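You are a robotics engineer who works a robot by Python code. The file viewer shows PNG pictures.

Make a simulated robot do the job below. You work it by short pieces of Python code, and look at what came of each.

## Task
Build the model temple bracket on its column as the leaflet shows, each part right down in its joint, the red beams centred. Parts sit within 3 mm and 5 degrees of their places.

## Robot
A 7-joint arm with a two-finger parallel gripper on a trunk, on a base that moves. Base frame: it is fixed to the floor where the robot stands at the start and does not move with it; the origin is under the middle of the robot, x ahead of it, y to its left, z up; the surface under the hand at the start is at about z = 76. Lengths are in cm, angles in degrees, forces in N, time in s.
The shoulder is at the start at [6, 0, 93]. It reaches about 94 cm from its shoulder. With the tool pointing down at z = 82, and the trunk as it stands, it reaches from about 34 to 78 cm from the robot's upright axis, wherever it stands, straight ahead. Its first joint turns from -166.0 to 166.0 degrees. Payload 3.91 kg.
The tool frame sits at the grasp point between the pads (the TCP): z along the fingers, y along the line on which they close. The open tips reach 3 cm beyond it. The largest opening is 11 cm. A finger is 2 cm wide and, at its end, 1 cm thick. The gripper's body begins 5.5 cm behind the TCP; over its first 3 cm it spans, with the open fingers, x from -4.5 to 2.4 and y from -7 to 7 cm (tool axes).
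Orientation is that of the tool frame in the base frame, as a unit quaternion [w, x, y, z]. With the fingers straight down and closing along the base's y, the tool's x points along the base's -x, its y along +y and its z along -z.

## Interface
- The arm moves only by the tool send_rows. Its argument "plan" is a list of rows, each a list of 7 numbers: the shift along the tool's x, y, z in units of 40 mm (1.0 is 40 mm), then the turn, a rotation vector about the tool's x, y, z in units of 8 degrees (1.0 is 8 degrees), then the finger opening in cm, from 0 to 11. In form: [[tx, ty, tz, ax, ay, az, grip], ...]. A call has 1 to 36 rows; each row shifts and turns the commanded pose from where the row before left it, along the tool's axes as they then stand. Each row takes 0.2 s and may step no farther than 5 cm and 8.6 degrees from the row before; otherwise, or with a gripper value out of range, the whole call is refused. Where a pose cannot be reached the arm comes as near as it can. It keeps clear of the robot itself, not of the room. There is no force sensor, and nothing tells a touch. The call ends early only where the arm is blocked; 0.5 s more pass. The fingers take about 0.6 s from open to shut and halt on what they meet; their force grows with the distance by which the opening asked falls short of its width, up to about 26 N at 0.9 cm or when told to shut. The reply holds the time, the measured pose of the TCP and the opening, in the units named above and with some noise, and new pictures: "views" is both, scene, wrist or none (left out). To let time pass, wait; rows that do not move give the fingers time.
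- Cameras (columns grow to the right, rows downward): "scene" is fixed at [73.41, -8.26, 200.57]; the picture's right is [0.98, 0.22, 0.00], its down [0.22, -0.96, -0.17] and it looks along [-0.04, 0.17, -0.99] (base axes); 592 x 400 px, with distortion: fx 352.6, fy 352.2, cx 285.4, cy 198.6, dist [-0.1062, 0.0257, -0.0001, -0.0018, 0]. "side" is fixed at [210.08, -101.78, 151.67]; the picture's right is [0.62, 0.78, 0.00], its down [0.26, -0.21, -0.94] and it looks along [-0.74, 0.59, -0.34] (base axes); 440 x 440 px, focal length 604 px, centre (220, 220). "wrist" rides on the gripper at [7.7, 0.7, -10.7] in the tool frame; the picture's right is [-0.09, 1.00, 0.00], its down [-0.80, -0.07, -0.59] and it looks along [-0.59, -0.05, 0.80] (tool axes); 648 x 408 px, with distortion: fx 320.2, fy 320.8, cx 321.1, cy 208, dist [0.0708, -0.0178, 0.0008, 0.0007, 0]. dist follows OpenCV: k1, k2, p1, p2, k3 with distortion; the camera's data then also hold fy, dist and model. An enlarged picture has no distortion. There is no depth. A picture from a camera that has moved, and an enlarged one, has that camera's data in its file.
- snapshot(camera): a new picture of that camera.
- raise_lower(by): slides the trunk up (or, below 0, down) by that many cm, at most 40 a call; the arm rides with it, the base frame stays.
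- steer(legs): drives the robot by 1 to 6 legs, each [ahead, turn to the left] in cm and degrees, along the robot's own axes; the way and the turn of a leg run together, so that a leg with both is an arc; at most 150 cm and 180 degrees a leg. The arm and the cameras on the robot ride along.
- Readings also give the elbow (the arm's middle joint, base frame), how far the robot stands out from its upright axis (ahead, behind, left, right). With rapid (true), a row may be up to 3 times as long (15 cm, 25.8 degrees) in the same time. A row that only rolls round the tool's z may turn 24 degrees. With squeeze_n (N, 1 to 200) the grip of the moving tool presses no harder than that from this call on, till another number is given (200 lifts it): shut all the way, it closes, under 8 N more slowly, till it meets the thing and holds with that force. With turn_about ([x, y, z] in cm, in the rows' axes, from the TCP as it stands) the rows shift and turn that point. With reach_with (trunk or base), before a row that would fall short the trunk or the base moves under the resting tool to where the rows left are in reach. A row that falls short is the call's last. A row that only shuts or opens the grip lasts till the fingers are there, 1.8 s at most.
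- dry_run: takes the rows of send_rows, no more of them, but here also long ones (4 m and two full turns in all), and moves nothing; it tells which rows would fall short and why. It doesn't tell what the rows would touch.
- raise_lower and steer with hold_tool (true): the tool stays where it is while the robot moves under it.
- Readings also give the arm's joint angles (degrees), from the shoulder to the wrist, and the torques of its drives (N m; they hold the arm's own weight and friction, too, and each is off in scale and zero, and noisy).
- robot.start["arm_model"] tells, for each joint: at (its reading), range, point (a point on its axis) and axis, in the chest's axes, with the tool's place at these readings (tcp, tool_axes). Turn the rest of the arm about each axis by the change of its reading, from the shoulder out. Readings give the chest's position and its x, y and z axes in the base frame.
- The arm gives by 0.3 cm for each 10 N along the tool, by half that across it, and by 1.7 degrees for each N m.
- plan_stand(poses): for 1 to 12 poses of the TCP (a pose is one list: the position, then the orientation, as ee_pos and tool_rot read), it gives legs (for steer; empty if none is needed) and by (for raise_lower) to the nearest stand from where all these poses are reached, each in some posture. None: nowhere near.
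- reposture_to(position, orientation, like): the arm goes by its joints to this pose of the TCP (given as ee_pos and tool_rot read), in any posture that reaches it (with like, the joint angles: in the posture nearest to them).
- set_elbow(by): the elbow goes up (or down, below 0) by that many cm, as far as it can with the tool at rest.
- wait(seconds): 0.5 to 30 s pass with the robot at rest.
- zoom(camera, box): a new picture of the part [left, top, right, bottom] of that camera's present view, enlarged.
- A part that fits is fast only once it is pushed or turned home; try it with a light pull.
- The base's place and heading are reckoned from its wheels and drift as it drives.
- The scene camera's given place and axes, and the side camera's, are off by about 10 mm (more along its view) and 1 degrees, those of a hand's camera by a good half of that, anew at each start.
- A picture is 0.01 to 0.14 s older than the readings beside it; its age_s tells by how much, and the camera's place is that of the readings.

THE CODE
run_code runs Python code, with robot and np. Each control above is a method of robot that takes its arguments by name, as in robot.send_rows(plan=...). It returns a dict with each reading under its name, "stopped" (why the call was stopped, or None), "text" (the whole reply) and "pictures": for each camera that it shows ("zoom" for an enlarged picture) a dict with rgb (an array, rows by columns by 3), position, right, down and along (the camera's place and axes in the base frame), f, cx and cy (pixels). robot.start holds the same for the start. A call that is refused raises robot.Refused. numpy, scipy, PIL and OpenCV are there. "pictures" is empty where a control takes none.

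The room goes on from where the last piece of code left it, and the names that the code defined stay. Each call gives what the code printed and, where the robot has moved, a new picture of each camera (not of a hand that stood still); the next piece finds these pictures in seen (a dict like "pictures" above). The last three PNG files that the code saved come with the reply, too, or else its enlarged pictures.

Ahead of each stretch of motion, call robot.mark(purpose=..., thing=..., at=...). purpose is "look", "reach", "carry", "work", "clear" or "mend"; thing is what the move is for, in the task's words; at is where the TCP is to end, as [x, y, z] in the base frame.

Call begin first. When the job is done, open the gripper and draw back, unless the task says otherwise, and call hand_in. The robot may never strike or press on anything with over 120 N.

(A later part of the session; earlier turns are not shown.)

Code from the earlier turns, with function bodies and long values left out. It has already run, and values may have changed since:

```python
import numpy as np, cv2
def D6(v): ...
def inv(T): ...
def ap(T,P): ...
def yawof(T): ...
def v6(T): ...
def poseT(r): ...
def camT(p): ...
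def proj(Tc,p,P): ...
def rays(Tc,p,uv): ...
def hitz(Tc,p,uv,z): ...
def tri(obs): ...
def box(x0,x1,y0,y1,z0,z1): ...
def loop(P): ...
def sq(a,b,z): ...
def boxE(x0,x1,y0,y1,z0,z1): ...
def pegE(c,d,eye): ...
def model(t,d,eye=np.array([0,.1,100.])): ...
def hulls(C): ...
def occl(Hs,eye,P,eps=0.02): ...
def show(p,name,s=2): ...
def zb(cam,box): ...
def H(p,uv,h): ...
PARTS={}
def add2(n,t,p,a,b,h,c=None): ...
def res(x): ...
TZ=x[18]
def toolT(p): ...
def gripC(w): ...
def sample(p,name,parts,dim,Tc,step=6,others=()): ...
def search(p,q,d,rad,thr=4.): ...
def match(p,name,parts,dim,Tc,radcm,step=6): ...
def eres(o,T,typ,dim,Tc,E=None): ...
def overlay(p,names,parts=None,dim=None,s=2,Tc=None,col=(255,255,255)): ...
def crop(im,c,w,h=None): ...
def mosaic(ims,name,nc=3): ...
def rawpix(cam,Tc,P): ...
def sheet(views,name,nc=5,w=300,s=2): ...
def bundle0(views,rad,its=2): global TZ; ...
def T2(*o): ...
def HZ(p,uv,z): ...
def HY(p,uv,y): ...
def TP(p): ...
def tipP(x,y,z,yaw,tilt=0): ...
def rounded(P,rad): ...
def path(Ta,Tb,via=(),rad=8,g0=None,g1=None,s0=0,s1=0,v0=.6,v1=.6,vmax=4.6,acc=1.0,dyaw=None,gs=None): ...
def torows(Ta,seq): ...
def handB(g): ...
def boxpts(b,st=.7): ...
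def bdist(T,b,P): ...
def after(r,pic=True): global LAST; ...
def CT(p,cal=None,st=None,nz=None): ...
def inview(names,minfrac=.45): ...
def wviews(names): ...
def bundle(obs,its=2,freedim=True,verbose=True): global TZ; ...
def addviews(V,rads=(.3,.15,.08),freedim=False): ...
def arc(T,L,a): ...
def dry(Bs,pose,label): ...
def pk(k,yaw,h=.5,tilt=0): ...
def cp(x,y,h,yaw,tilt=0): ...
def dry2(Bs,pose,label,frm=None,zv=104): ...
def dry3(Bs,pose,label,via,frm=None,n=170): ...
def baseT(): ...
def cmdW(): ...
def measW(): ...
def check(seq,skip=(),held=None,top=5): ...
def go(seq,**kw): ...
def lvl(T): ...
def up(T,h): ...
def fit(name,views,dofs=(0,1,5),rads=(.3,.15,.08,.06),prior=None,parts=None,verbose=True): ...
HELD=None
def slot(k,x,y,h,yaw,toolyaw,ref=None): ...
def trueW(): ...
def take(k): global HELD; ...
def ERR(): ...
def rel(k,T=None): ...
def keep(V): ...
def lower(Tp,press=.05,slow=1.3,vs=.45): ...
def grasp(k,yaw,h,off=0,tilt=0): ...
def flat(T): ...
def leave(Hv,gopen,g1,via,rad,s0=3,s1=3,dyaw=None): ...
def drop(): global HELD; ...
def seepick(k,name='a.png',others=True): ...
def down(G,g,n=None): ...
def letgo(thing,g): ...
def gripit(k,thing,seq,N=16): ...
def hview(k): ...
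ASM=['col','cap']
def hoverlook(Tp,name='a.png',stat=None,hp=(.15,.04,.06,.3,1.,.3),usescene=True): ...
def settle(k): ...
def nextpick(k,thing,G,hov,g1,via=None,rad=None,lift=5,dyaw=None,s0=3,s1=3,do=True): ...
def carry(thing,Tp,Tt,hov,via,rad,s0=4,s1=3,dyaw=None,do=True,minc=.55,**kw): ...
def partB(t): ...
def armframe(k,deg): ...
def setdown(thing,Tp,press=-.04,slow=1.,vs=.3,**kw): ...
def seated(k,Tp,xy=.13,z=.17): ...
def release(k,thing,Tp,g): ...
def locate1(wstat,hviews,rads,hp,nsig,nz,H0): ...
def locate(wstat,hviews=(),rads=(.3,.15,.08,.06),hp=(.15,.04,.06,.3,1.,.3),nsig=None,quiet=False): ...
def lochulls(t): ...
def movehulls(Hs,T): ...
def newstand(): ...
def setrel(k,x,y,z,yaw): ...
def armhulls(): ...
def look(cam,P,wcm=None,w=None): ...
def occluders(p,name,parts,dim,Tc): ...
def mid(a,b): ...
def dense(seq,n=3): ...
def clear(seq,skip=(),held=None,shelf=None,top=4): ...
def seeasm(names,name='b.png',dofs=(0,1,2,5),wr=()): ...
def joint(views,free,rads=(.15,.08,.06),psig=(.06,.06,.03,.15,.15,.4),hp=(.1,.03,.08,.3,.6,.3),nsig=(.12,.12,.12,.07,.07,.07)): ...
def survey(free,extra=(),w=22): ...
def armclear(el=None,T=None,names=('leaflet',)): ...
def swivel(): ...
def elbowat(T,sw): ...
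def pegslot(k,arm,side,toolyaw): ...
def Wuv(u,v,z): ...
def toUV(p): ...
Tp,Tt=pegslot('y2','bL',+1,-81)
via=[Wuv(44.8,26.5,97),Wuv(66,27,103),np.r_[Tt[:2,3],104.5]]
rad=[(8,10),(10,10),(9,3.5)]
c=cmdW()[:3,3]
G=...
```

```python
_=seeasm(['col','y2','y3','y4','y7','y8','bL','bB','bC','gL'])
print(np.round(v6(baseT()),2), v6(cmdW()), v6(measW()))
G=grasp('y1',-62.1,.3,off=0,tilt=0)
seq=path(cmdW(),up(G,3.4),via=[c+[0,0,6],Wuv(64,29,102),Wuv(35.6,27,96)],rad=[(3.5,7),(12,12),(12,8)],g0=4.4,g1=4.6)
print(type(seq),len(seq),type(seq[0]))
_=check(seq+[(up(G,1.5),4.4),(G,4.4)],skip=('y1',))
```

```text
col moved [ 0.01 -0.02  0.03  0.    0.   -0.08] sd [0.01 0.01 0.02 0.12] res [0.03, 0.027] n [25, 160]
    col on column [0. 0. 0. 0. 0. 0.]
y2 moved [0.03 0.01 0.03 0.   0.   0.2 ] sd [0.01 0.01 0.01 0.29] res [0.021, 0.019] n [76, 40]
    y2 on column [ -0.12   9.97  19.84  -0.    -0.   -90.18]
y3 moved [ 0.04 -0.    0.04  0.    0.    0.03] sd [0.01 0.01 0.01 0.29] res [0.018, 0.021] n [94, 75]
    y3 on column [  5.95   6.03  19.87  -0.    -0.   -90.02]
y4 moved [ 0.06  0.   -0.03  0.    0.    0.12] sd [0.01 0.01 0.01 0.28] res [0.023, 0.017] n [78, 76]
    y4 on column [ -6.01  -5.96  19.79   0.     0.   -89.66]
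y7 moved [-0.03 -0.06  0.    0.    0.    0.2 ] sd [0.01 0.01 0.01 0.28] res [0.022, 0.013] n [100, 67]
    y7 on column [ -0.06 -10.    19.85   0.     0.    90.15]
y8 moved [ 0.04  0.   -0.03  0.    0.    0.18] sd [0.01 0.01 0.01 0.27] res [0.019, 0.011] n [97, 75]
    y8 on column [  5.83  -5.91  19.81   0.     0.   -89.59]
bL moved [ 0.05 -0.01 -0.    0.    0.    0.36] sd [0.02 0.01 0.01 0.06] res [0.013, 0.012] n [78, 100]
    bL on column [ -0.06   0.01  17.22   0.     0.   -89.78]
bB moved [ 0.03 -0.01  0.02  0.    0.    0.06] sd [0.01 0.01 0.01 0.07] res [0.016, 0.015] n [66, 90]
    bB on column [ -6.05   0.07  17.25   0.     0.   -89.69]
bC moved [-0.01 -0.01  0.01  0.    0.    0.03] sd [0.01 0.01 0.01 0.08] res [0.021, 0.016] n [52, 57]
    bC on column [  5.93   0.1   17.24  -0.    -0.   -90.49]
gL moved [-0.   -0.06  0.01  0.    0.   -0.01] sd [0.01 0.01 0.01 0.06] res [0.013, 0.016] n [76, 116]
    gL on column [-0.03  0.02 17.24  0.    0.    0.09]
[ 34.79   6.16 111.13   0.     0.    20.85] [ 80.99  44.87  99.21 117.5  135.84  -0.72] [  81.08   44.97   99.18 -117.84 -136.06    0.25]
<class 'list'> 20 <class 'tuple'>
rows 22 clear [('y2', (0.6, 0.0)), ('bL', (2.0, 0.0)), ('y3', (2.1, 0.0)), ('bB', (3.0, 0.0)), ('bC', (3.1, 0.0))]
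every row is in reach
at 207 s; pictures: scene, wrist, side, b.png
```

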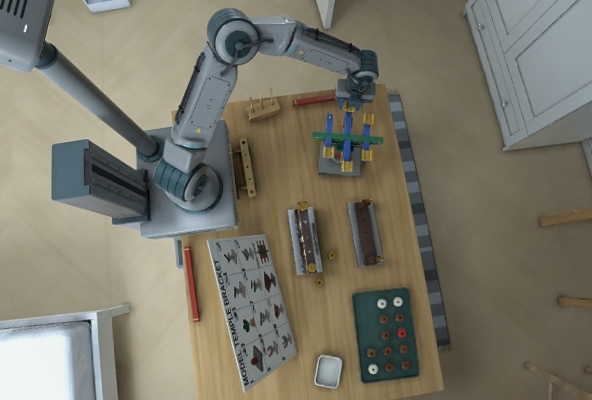

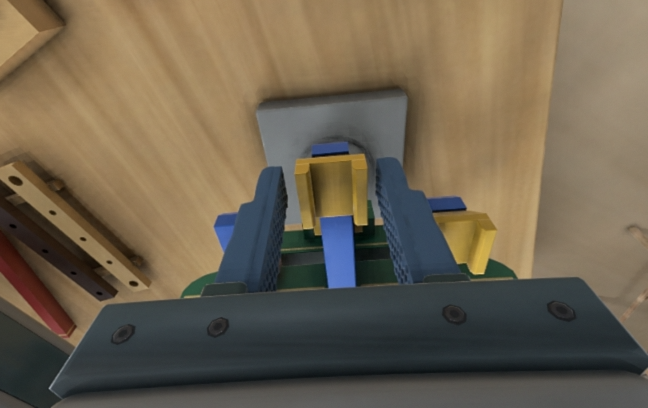

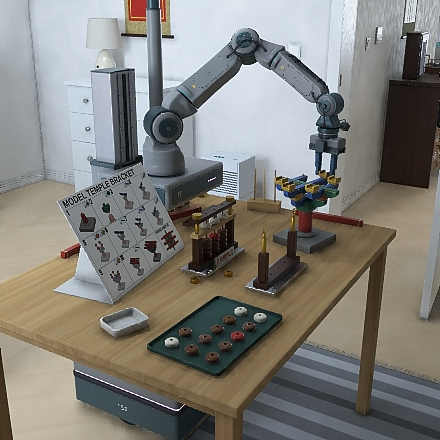

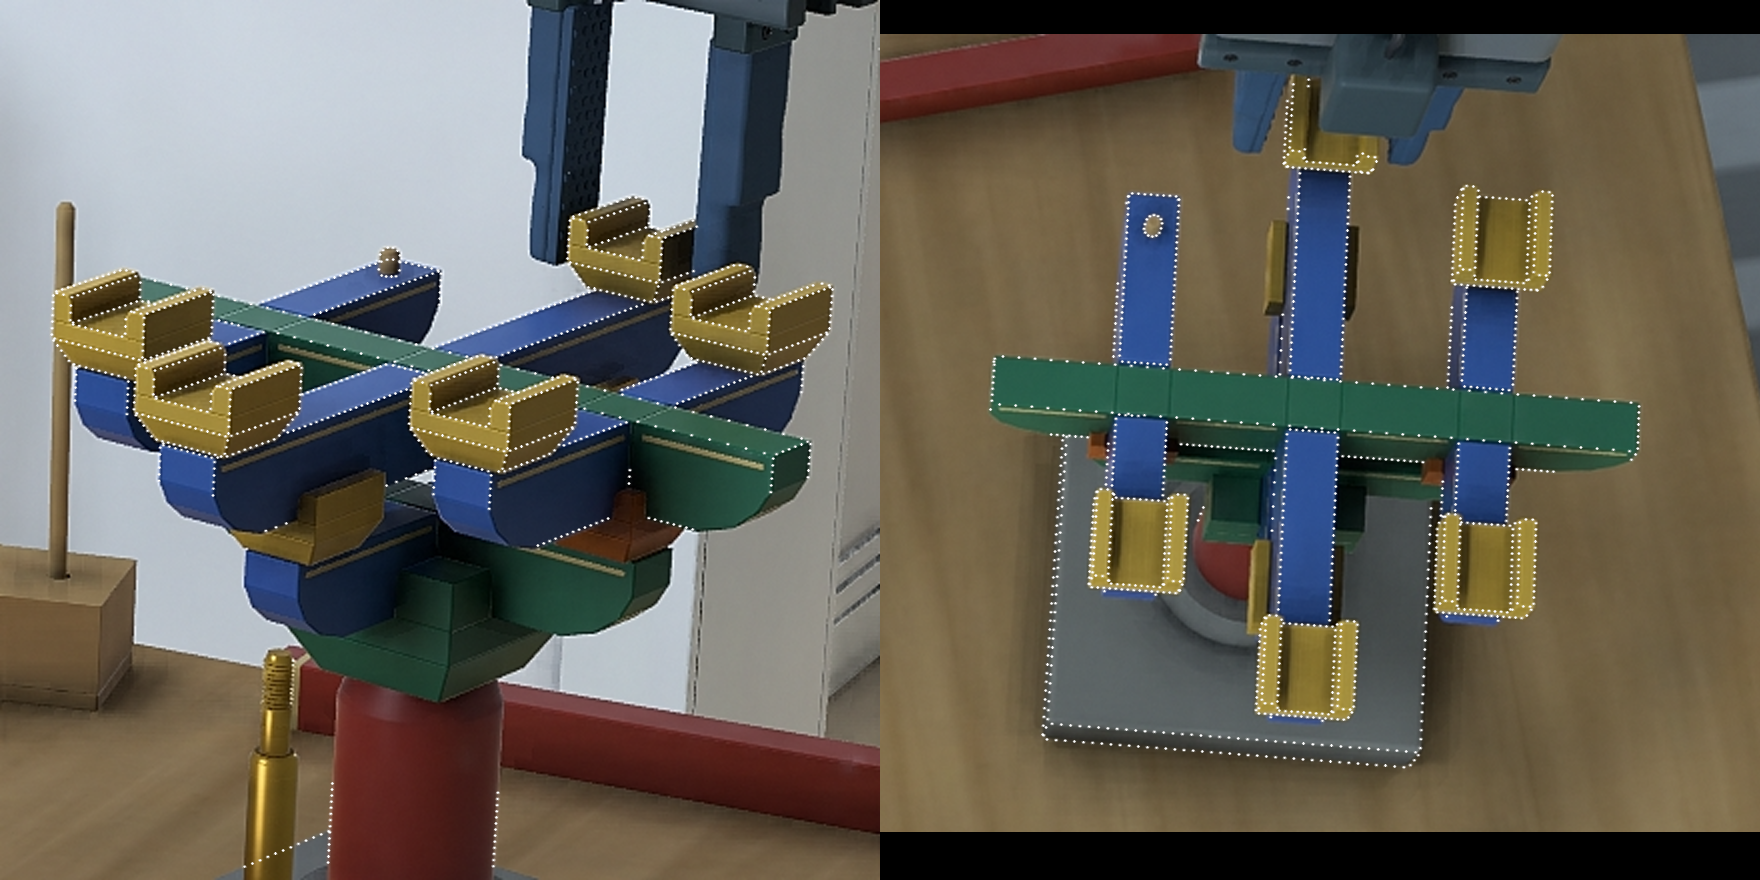

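```python
PARTS['col']['T'][2,3]=TZ
c=cmdW()[:3,3]
G=grasp('y1',-62.1,.3,off=0,tilt=0)
pw=nextpick('y1','yellow block',G,3.4,4.6,via=[c+[0,0,6],Wuv(64,29,102),Wuv(35.6,27,96)],rad=[(3.5,7),(12,12),(12,8)],do=True)
_=seeasm(['y2','y3','y4','y7','y8','bL','bB','bC'])
print(swivel())
```

```text
end clearance [('shelf', (5.5, 0.0)), ('planks', (12.8, 0.0)), ('r1', (13.9, 0.0))]
rows 18 clear [('y1', (1.8, 17.0)), ('y2', (3.6, 0.0)), ('bL', (4.9, 0.0)), ('shelf', (5.5, 17.0)), ('y3', (5.7, 0.0))]
every row is in reach
t 212.3 stopped None ee [23.88, 36.32, 82.76] grip 4.6 q [-101.6, 39.4, -2.6, 137.9, 33.0, 2.9, 150.0] chest [34.53, 5.92, 111.09]
meas-cmd (tool axes) [ 0.07 -0.06 -0.12 -0.15  0.51  0.15] tq [0.1, -15.4, -1.67, -0.84, -0.13, -0.12, -0.02]
hand [-0.13  0.09 -0.02 -0.   -0.01 -0.03] seat [0. 0. 0. 0. 0. 0.] scores [45, 45]
y1/wr:379/403:0.004
y1 moved [-0.    0.    0.    0.    0.   -0.13] sd [0.01 0.   0.17] res [0.003] n [378]
y2 moved [-0.   -0.01 -0.01  0.    0.    0.08] sd [0.01 0.01 0.01 0.28] res [0.017, 0.017] n [89, 76]
    y2 on column [ -0.13   9.97  19.86  -0.    -0.   -90.1 ]
y3 moved [-0.   -0.   -0.01  0.    0.    0.05] sd [0.01 0.01 0.01 0.29] res [0.019, 0.022] n [92, 73]
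    y3 on column [  5.95   6.04  19.89   0.     0.   -89.97]
y4 moved [ 0.    0.   -0.01  0.    0.   -0.08] sd [0.01 0.01 0.01 0.28] res [0.026, 0.02] n [83, 74]
    y4 on column [ -6.01  -5.96  19.8    0.     0.   -89.73]
y7 moved [ 0.    0.   -0.    0.    0.    0.02] sd [0.01 0.01 0.01 0.28] res [0.023, 0.01] n [100, 63]
    y7 on column [ -0.06 -10.    19.87   0.     0.    90.17]
y8 moved [-0.01  0.   -0.01  0.    0.   -0.14] sd [0.01 0.01 0.01 0.27] res [0.019, 0.012] n [96, 74]
    y8 on column [  5.83  -5.91  19.84   0.     0.   -89.73]
bL moved [-0.01  0.   -0.    0.    0.   -0.01] sd [0.02 0.01 0.01 0.06] res [0.013, 0.009] n [77, 102]
    bL on column [ -0.06   0.02  17.25   0.     0.   -89.78]
bB moved [0.01 0.   0.   0.   0.   0.01] sd [0.01 0.01 0.01 0.07] res [0.015, 0.019] n [65, 90]
    bB on column [ -6.04   0.06  17.28   0.     0.   -89.68]
bC moved [ 0.02  0.   -0.    0.    0.    0.04] sd [0.01 0.01 0.01 0.08] res [0.02, 0.021] n [49, 54]
    bC on column [  5.94   0.09  17.26  -0.    -0.   -90.45]
1.6701906568397278
at 212 s; pictures: scene, wrist, side, a.png, b.png
```

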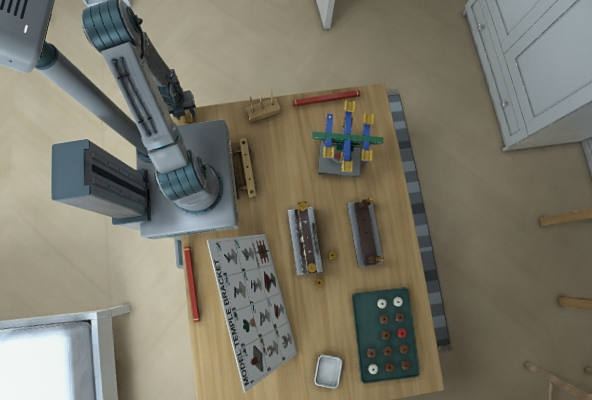

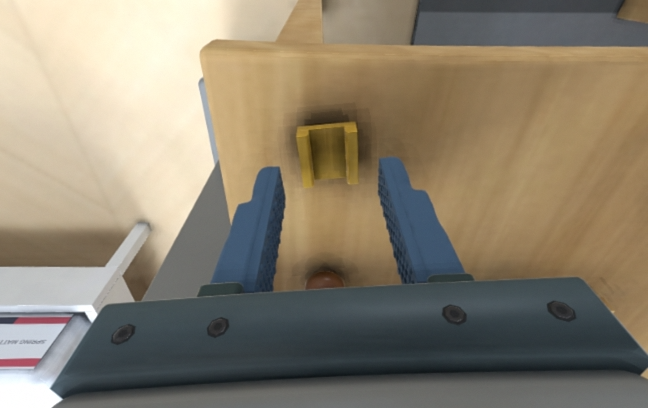

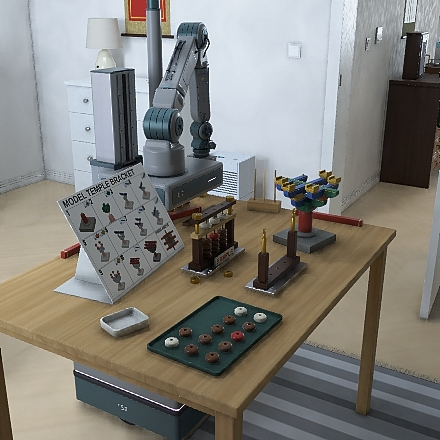

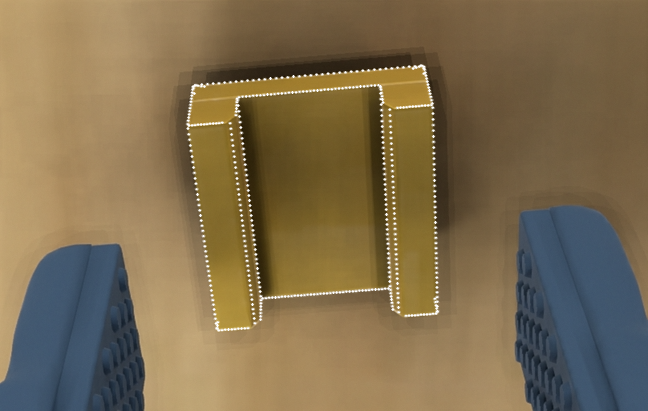

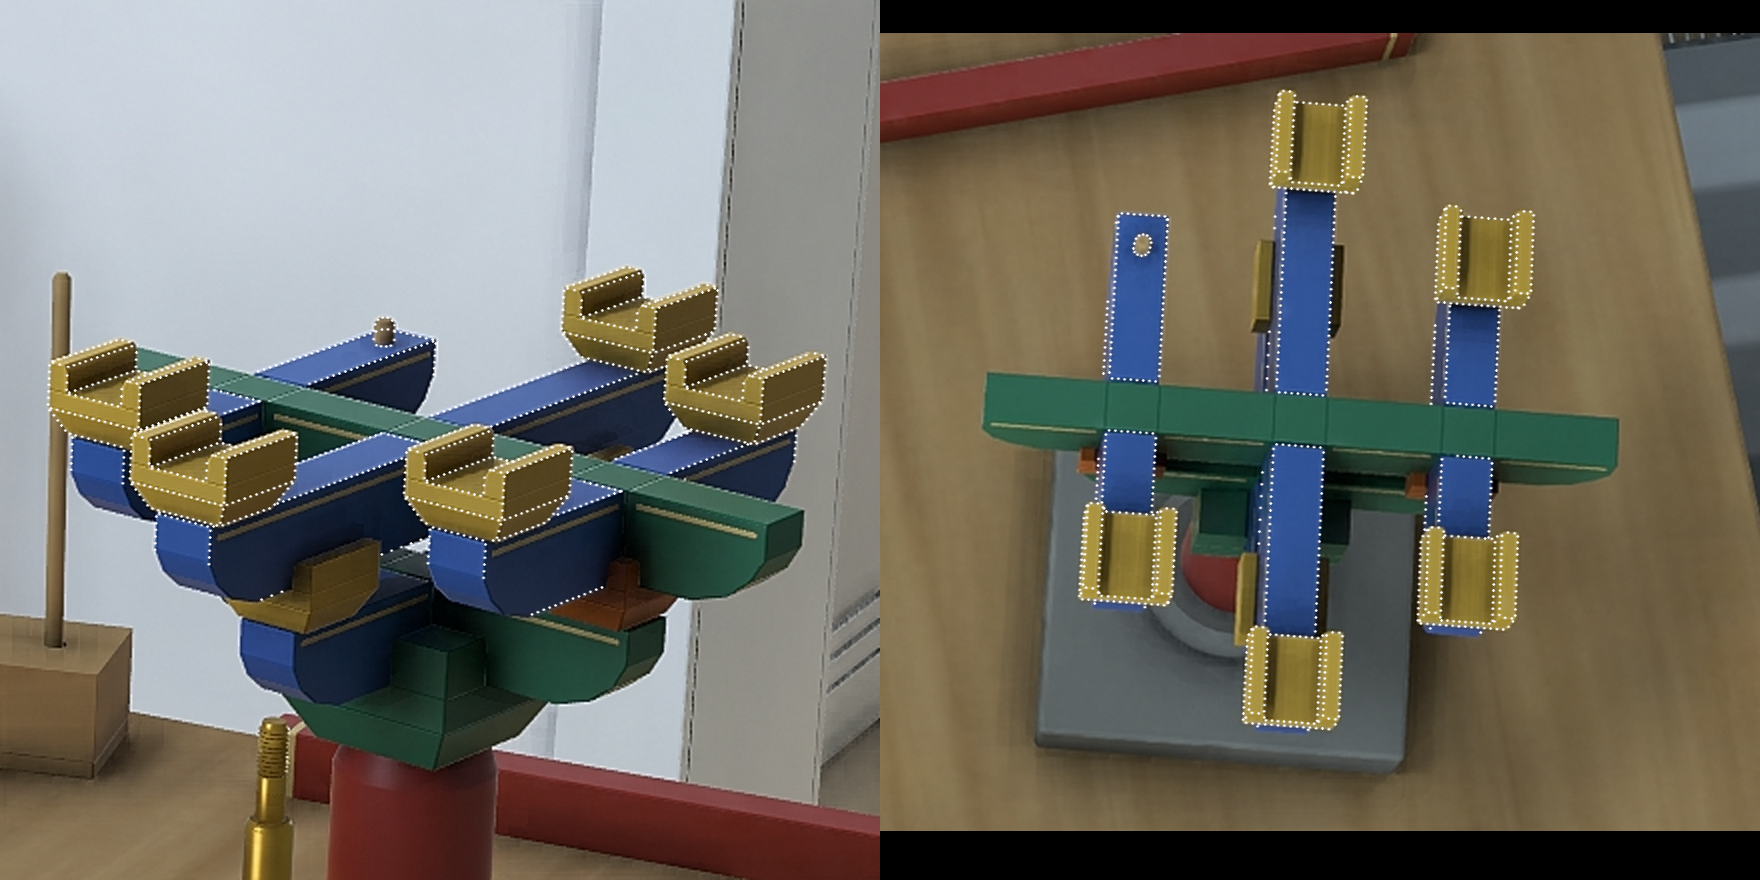

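```python
G=grasp('y1',-62.1,.3,off=0,tilt=0)
_=gripit('y1','yellow block',down(G,4.4),N=14)
Tp,Tt=pegslot('y1','bB',+1,-81)
print('peg slot in column frame',v6(inv(PARTS['col']['T'])@Tp))
c=cmdW()[:3,3]
via=[Wuv(35.6,27,97),Wuv(62,28,103),np.r_[Tt[:2,3],104.5]]; rad=[(8,12),(12,10),(9,3.5)]
_=carry('yellow block',Tp,Tt,1.5,via,rad,do=False)
```

```text
t 214.4 stopped None ee [23.92, 36.16, 79.29] grip 3.06 q [-97.8, 45.9, 1.4, 135.8, 33.4, -1.8, 148.8] chest [34.54, 5.93, 111.09]
meas-cmd (tool axes) [-0.09  0.17 -0.18 -0.17  0.47  0.27] tq [0.17, -16.76, -0.47, 0.3, -0.13, -0.13, -0.02]
y1 moved [ 0.09  0.14  0.    0.    0.   -0.5 ] sd [0.   0.   0.18] res [0.003] n [315]
in hand [ 0.05 -0.01 -3.34 -0.02  0.03 -0.36]
peg slot in column frame [ -6.08   6.05  19.87   0.     0.   -89.68]
rows 19 clear [('bB/held', (0.8, 18.0)), ('bB', (1.1, 18.0)), ('y2/held', (3.0, 18.0)), ('y2', (3.6, 18.0)), ('bL/held', (3.9, 18.0))]
every row is in reach
not moved
at 214 s; pictures: scene, wrist, side, 917_zoom.png
```

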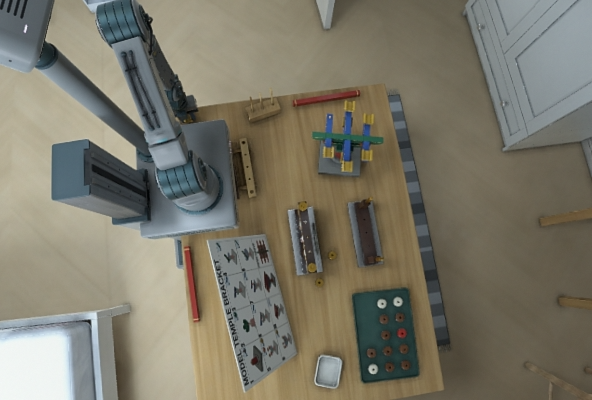

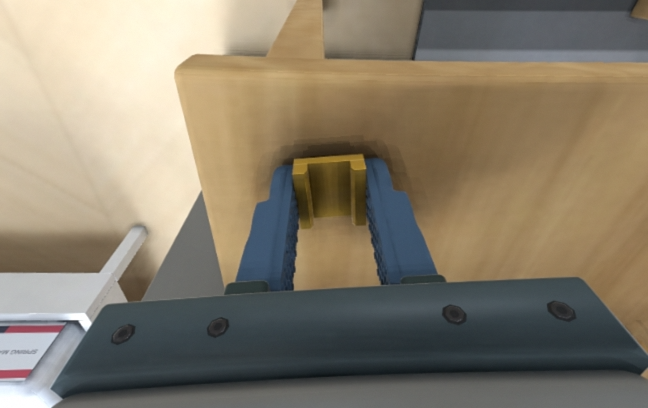

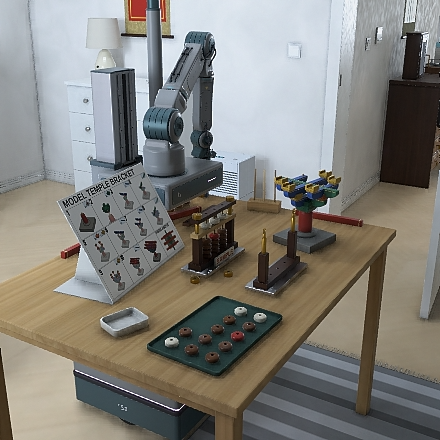

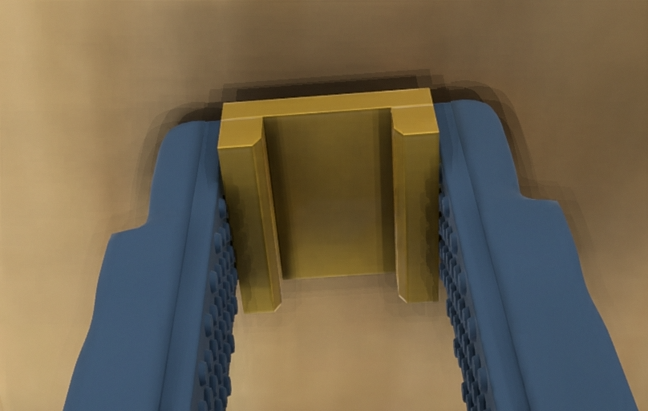

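```python
_=carry('yellow block',Tp,Tt,1.5,via,rad,hp=(.2,.04,.15,.3,1.5,.3))
```

```text
rows 19 clear [('bB/held', (0.8, 18.0)), ('bB', (1.1, 18.0)), ('y2/held', (3.0, 18.0)), ('y2', (3.6, 18.0)), ('bL/held', (3.9, 18.0))]
every row is in reach
t 219.0 stopped None ee [75.8, 39.58, 100.72] grip 3.05 q [-48.7, 30.7, -35.9, 109.1, 23.9, 47.9, 102.2] chest [34.59, 6.01, 111.0]
meas-cmd (tool axes) [-0.05  0.27 -0.07  0.09  0.24  0.09] tq [-0.82, -17.05, -4.31, -4.68, -0.15, -0.12, 0.05]
hand [-0.07 -0.18  0.03 -0.01 -0.17 -0.01] seat [ 0.   -0.   -0.   -0.    0.44 -0.03] scores [330, 332]
y2/wr:347/392:0.012 y3/wr:409/453:0.012 r1/wr:85/99:0.013 y5/wr:128/132:0.034 col/wr:57/57:0.019 bB/wr:39/39:0.018 bC/wr:60/61:0.022 gL/wr:70/70:0.021 y1/wr:302/329:0.007 y1/si:64/64:0.017 y1/sc:17/17:0.006
y1 vs slot [ 0.11  0.08  1.54 -0.08  0.51 -0.05]  on column [-5.99  5.94 21.41]
at 219 s; pictures: scene, wrist, side, a.png
```

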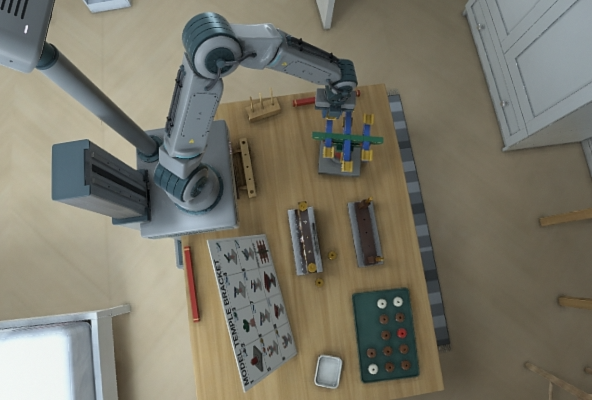

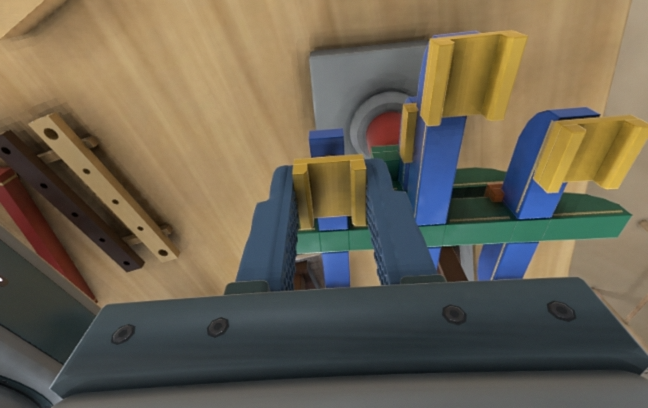

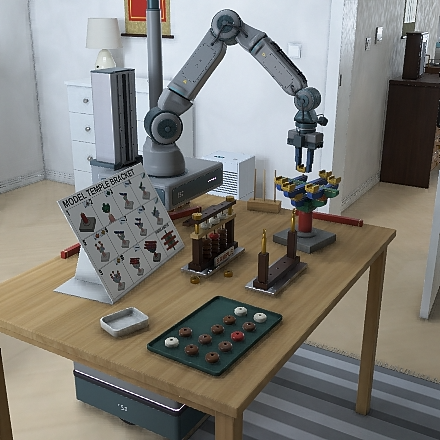

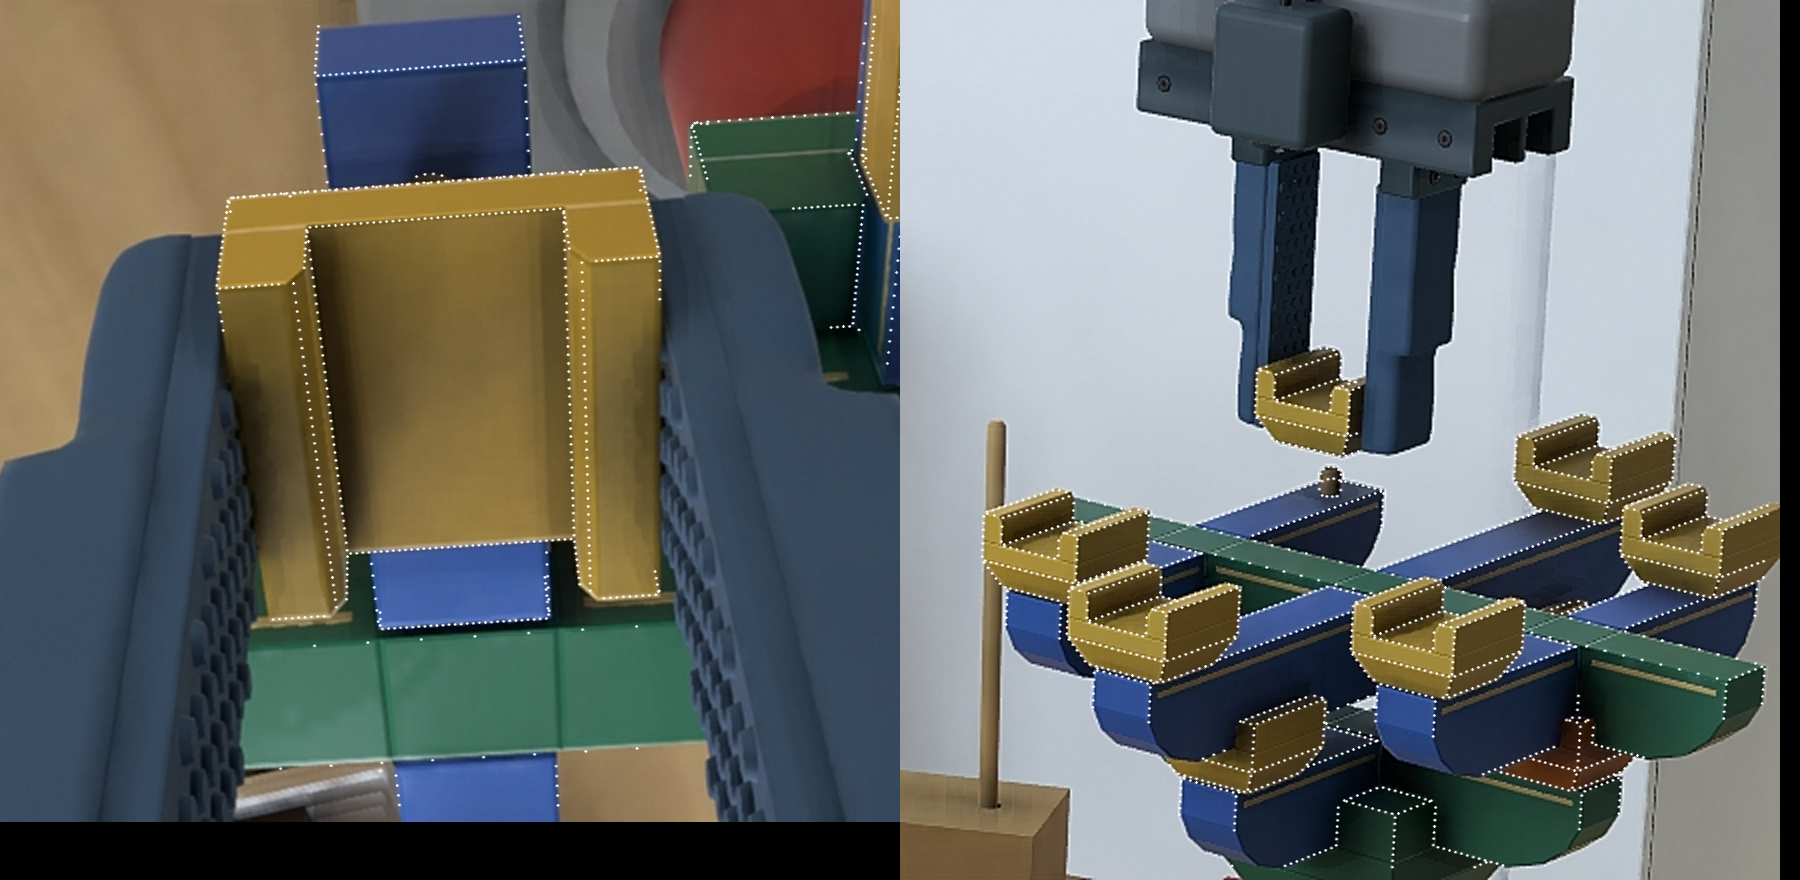

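```python
_=setdown('yellow block',Tp,-.02)
_=release('y1','yellow block',Tp,4.4)
print(ASM, HELD is None)
c=cmdW()[:3,3]
G=grasp('r2',23.1,.45,off=0,tilt=0)
pw=nextpick('r2','red beam',G,3.4,4.0,via=[c+[0,0,6],np.r_[G[:2,3],103]],rad=[(3.5,7),(8,11)],do=False)
```

```text
t 220.5 stopped None ee [75.54, 39.71, 99.14] grip 3.05 q [-48.5, 32.2, -35.2, 109.6, 24.6, 46.3, 102.0] chest [34.59, 6.0, 111.0]
meas-cmd (tool axes) [ 0.    0.17 -0.08  0.06  0.25  0.16] tq [-0.2, -16.58, -3.96, -4.92, -0.07, -0.15, -0.02]
hand [-0.1  -0.1  -0.    0.   -0.13  0.01] seat [ 0.   -0.    0.    0.04  0.01  0.06] scores [333, 333]
y2/wr:353/397:0.011 y3/wr:380/405:0.015 r1/wr:80/87:0.010 y5/wr:122/132:0.031 col/wr:56/56:0.012 bB/wr:34/34:0.010 bC/wr:55/55:0.021 gL/wr:67/67:0.022 y1/wr:293/329:0.008 y1/si:64/64:0.017 y1/sc:17/18:0.011
y1 vs slot [-0.03 -0.03  0.06 -0.02  0.06 -0.15]  on column [-6.1   6.09 19.93]
t 221.0 stopped None ee [75.58, 39.83, 99.13] grip 4.33 q [-48.5, 32.3, -35.1, 109.5, 24.7, 46.2, 102.0] chest [34.59, 6.01, 111.0]
meas-cmd (tool axes) [-0.06  0.24  0.01  0.09  0.14  0.29] tq [-0.14, -16.53, -4.45, -4.74, -0.16, -0.03, -0.01]
['col', 'cap', 'bA', 'gS', 'o1', 'o2', 'y5', 'y6', 'bL', 'bB', 'bC', 'gL', 'y8', 'y7', 'y4', 'y3', 'y2', 'y1'] True
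end clearance [('bL', (6.5, 0.0)), ('y2', (6.8, 0.0)), ('bB', (8.9, 0.0))]
rows 15 clear [('r2', (2.1, 14.0)), ('y1', (3.4, 0.0)), ('y2', (3.6, 0.0)), ('bB', (5.1, 0.0)), ('bL', (5.4, 0.7))]
every row is in reach
at 221 s; pictures: scene, wrist, side, a.png
```

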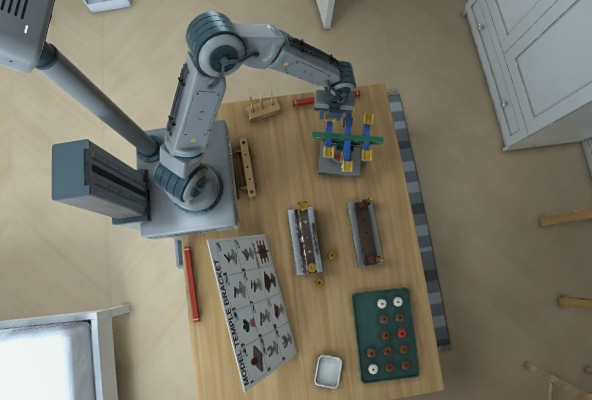

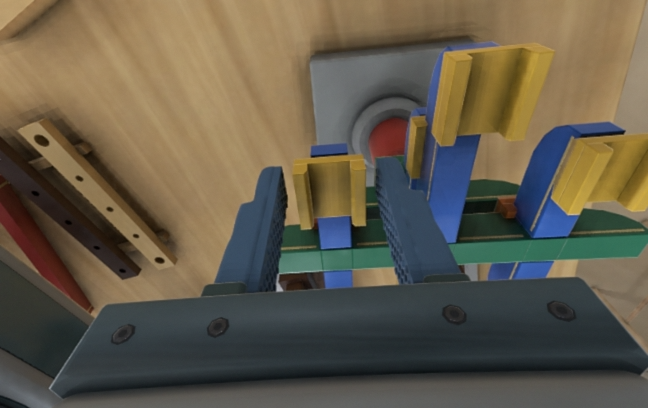

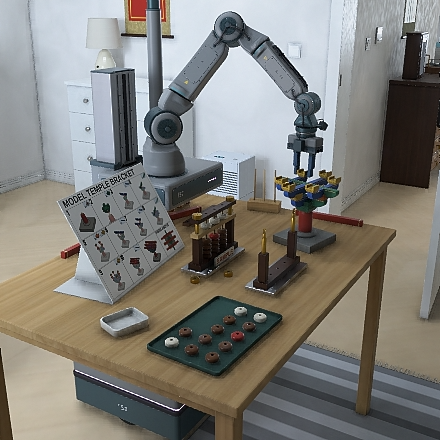

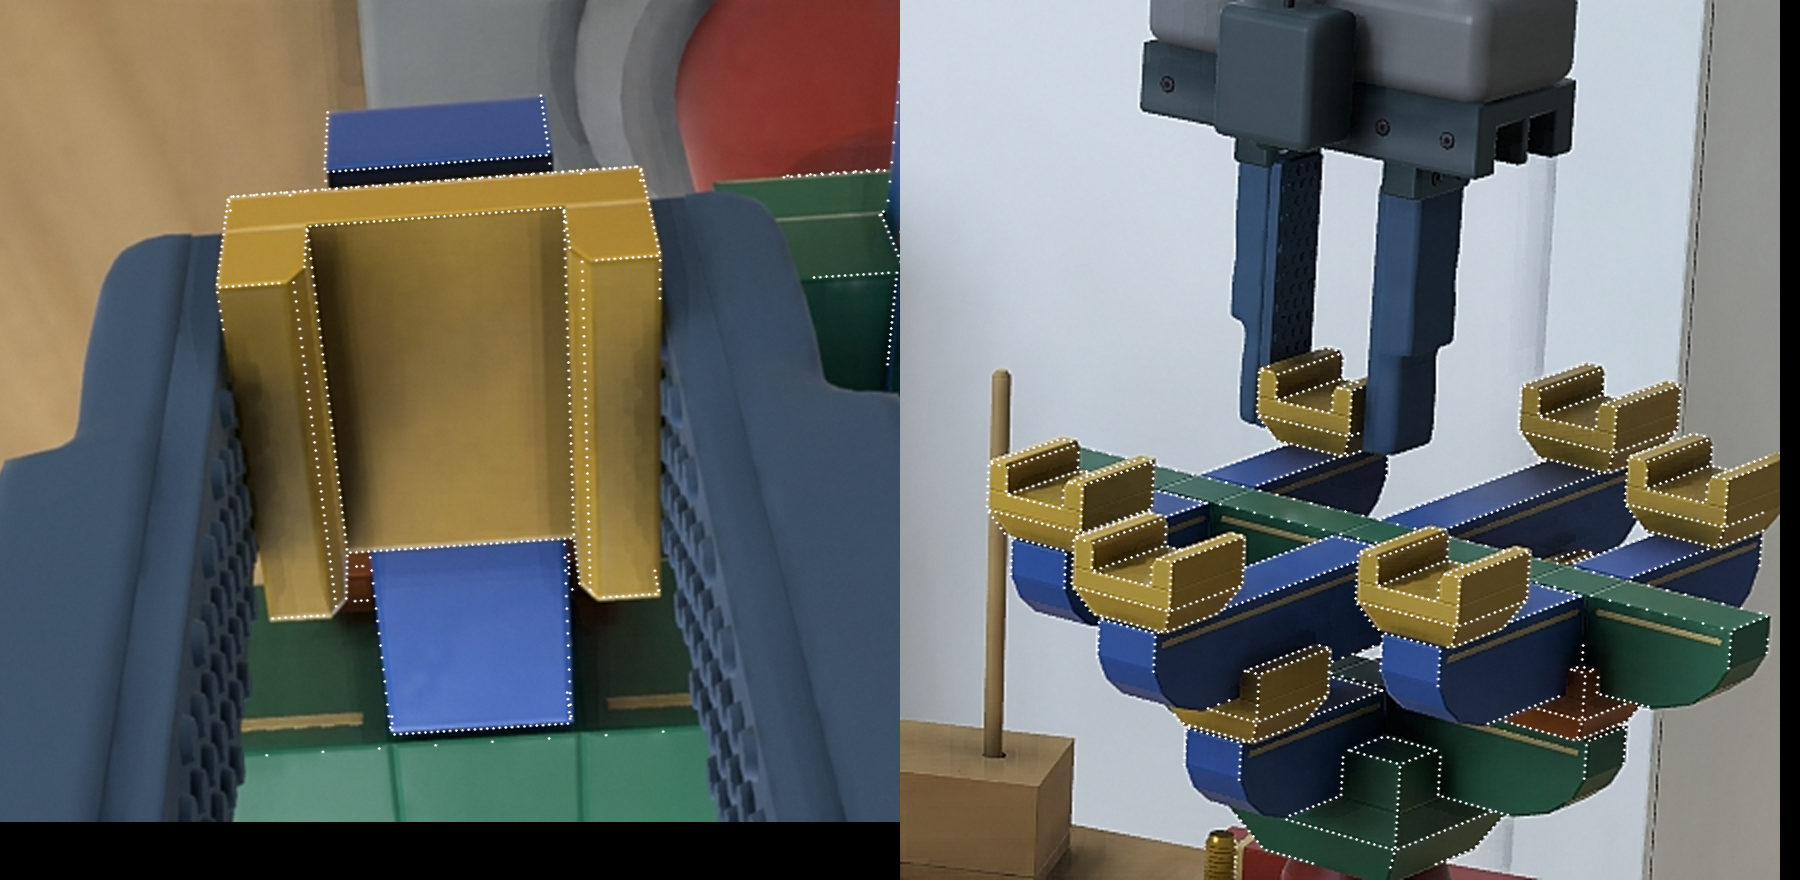

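```python
pw=nextpick('r2','red beam',G,3.4,4.0,via=[c+[0,0,6],np.r_[G[:2,3],103]],rad=[(3.5,7),(8,11)],do=True)
_=seeasm(['y1','y2','y3','y4','y7','y8','bL','bB','bC'])
print(swivel(), v6(PARTS['r2']['T']))
```

```text
end clearance [('bL', (6.5, 0.0)), ('y2', (6.8, 0.0)), ('bB', (8.9, 0.0))]
rows 15 clear [('r2', (2.1, 14.0)), ('y1', (3.4, 0.0)), ('y2', (3.6, 0.0)), ('bB', (5.1, 0.0)), ('bL', (5.4, 0.7))]
every row is in reach
t 224.8 stopped None ee [73.4, 55.72, 82.81] grip 3.99 q [-38.2, 56.6, -6.1, 86.2, 9.3, 37.6, 25.6] chest [34.59, 6.02, 111.01]
meas-cmd (tool axes) [-0.12  0.08 -0.12 -0.58  0.45  0.25] tq [-0.06, -23.62, -2.05, -4.5, -0.08, 0.05, 0.06]
hand [-0.   -0.26  0.09  0.02 -0.    0.11] seat [0. 0. 0. 0. 0. 0.] scores [27, 27]
r2/wr:51/51:0.013
r2 moved [-0.    0.    0.    0.    0.    0.06] sd [2.   0.01 0.07] res [0.012] n [51]
y1 moved [-0.04 -0.02  0.    0.    0.    0.14] sd [0.01 0.01 0.01 0.28] res [0.017, 0.02] n [85, 77]
    y1 on column [ -6.12   6.12  19.87   0.     0.   -89.69]
y2 moved [-0.03  0.01  0.01  0.    0.   -0.26] sd [0.01 0.01 0.01 0.29] res [0.02, 0.016] n [88, 74]
    y2 on column [ -0.12  10.    19.87  -0.    -0.   -90.36]
y3 moved [-0.03 -0.   -0.01  0.    0.   -0.06] sd [0.01 0.01 0.01 0.29] res [0.022, 0.018] n [95, 73]
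    y3 on column [  5.95   6.06  19.88  -0.    -0.   -90.03]
y4 moved [-0.06 -0.01  0.05  0.    0.   -0.01] sd [0.01 0.01 0.01 0.28] res [0.023, 0.017] n [83, 75]
    y4 on column [ -6.01  -5.9   19.85   0.     0.   -89.75]
y7 moved [0.02 0.01 0.   0.   0.   0.01] sd [0.01 0.01 0.01 0.28] res [0.022, 0.015] n [100, 65]
    y7 on column [-0.07 -9.98 19.87  0.    0.   90.17]
y8 moved [-0.03  0.01  0.03  0.    0.    0.08] sd [0.01 0.01 0.01 0.28] res [0.023, 0.013] n [102, 72]
    y8 on column [  5.84  -5.88  19.86   0.     0.   -89.65]
bL moved [-0.01 -0.    0.    0.    0.   -0.  ] sd [0.02 0.01 0.01 0.05] res [0.015, 0.008] n [78, 103]
    bL on column [ -0.06   0.04  17.25   0.     0.   -89.79]
bB moved [-0.04 -0.   -0.03  0.    0.   -0.04] sd [0.01 0.01 0.01 0.07] res [0.009, 0.016] n [34, 51]
    bB on column [ -6.05   0.1   17.25   0.     0.   -89.71]
bC moved [-0.04 -0.   -0.01  0.    0.   -0.04] sd [0.02 0.01 0.01 0.07] res [0.017, 0.017] n [47, 50]
    bC on column [  5.93   0.12  17.25  -0.    -0.   -90.49]
5.043411208935203 [73.28 56.05 75.91  0.    0.   23.17]
at 225 s; pictures: scene, wrist, side, a.png, b.png
```

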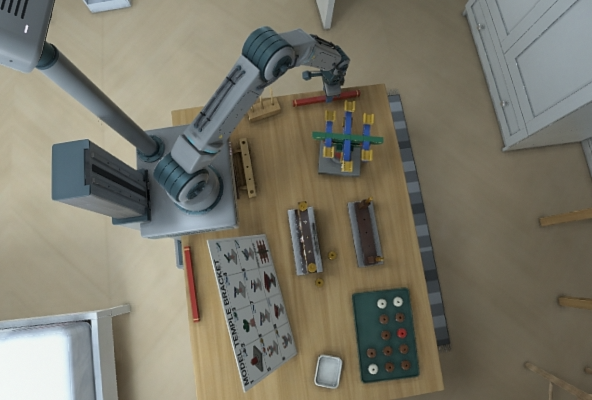

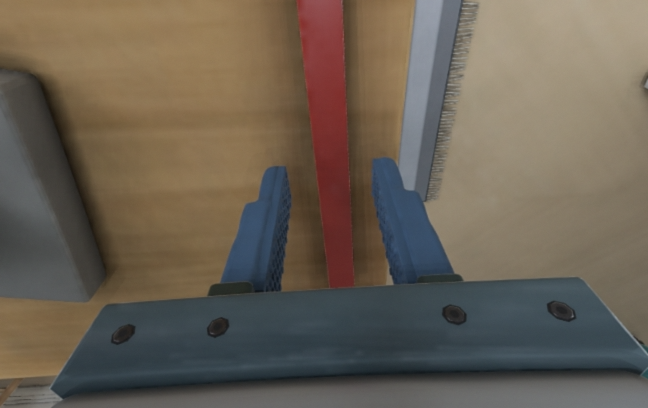

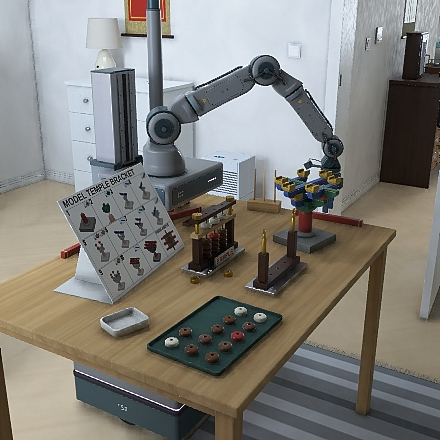

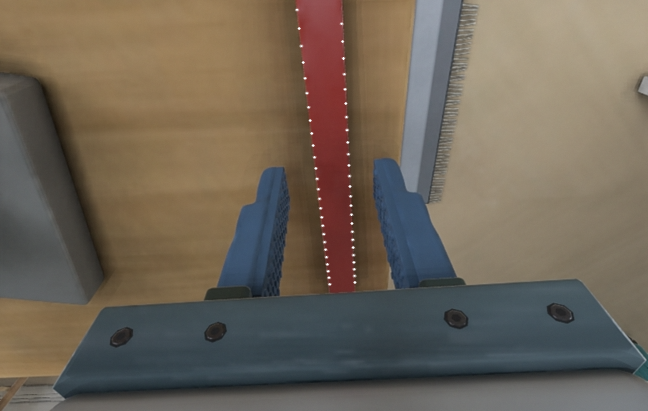

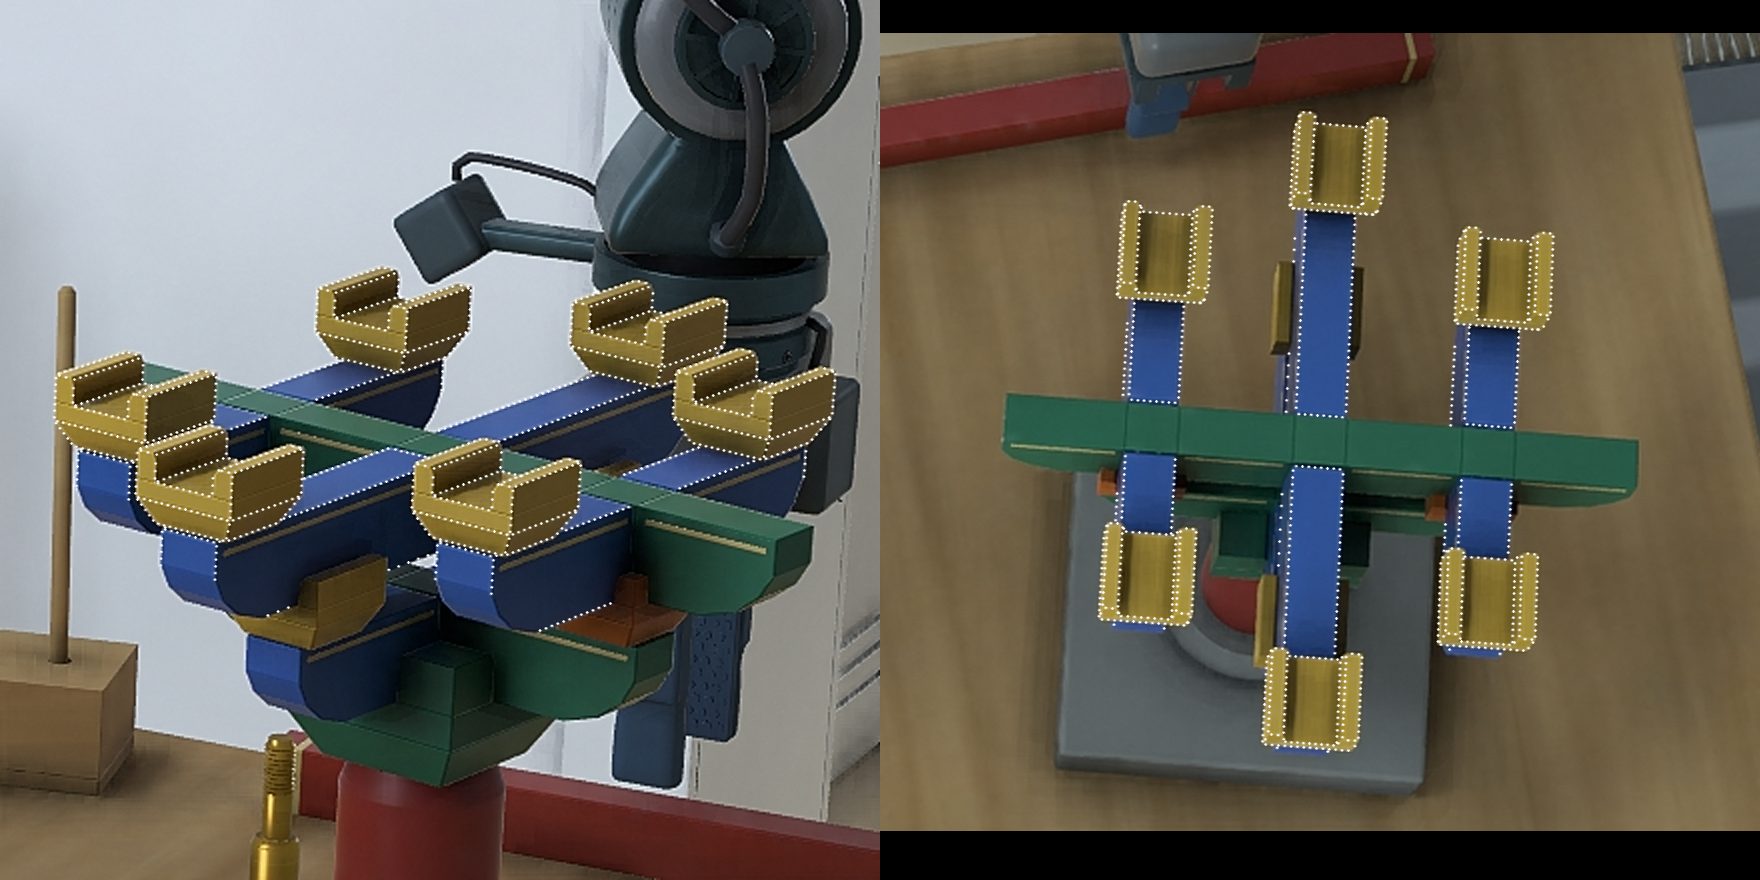

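```python
_=seeasm(['r2'],dofs=(0,1,5))
print(v6(PARTS['r2']['T']))
```

```text
r2 moved [0.   0.01 0.   0.   0.   0.04] sd [0.01 0.01 0.05] res [0.024, 0.014] n [116, 104]
    r2 on column [-6.12 22.38  0.    0.    0.   14.68]
[73.28 56.06 75.91  0.    0.   23.21]
at 225 s; pictures: b.png
```

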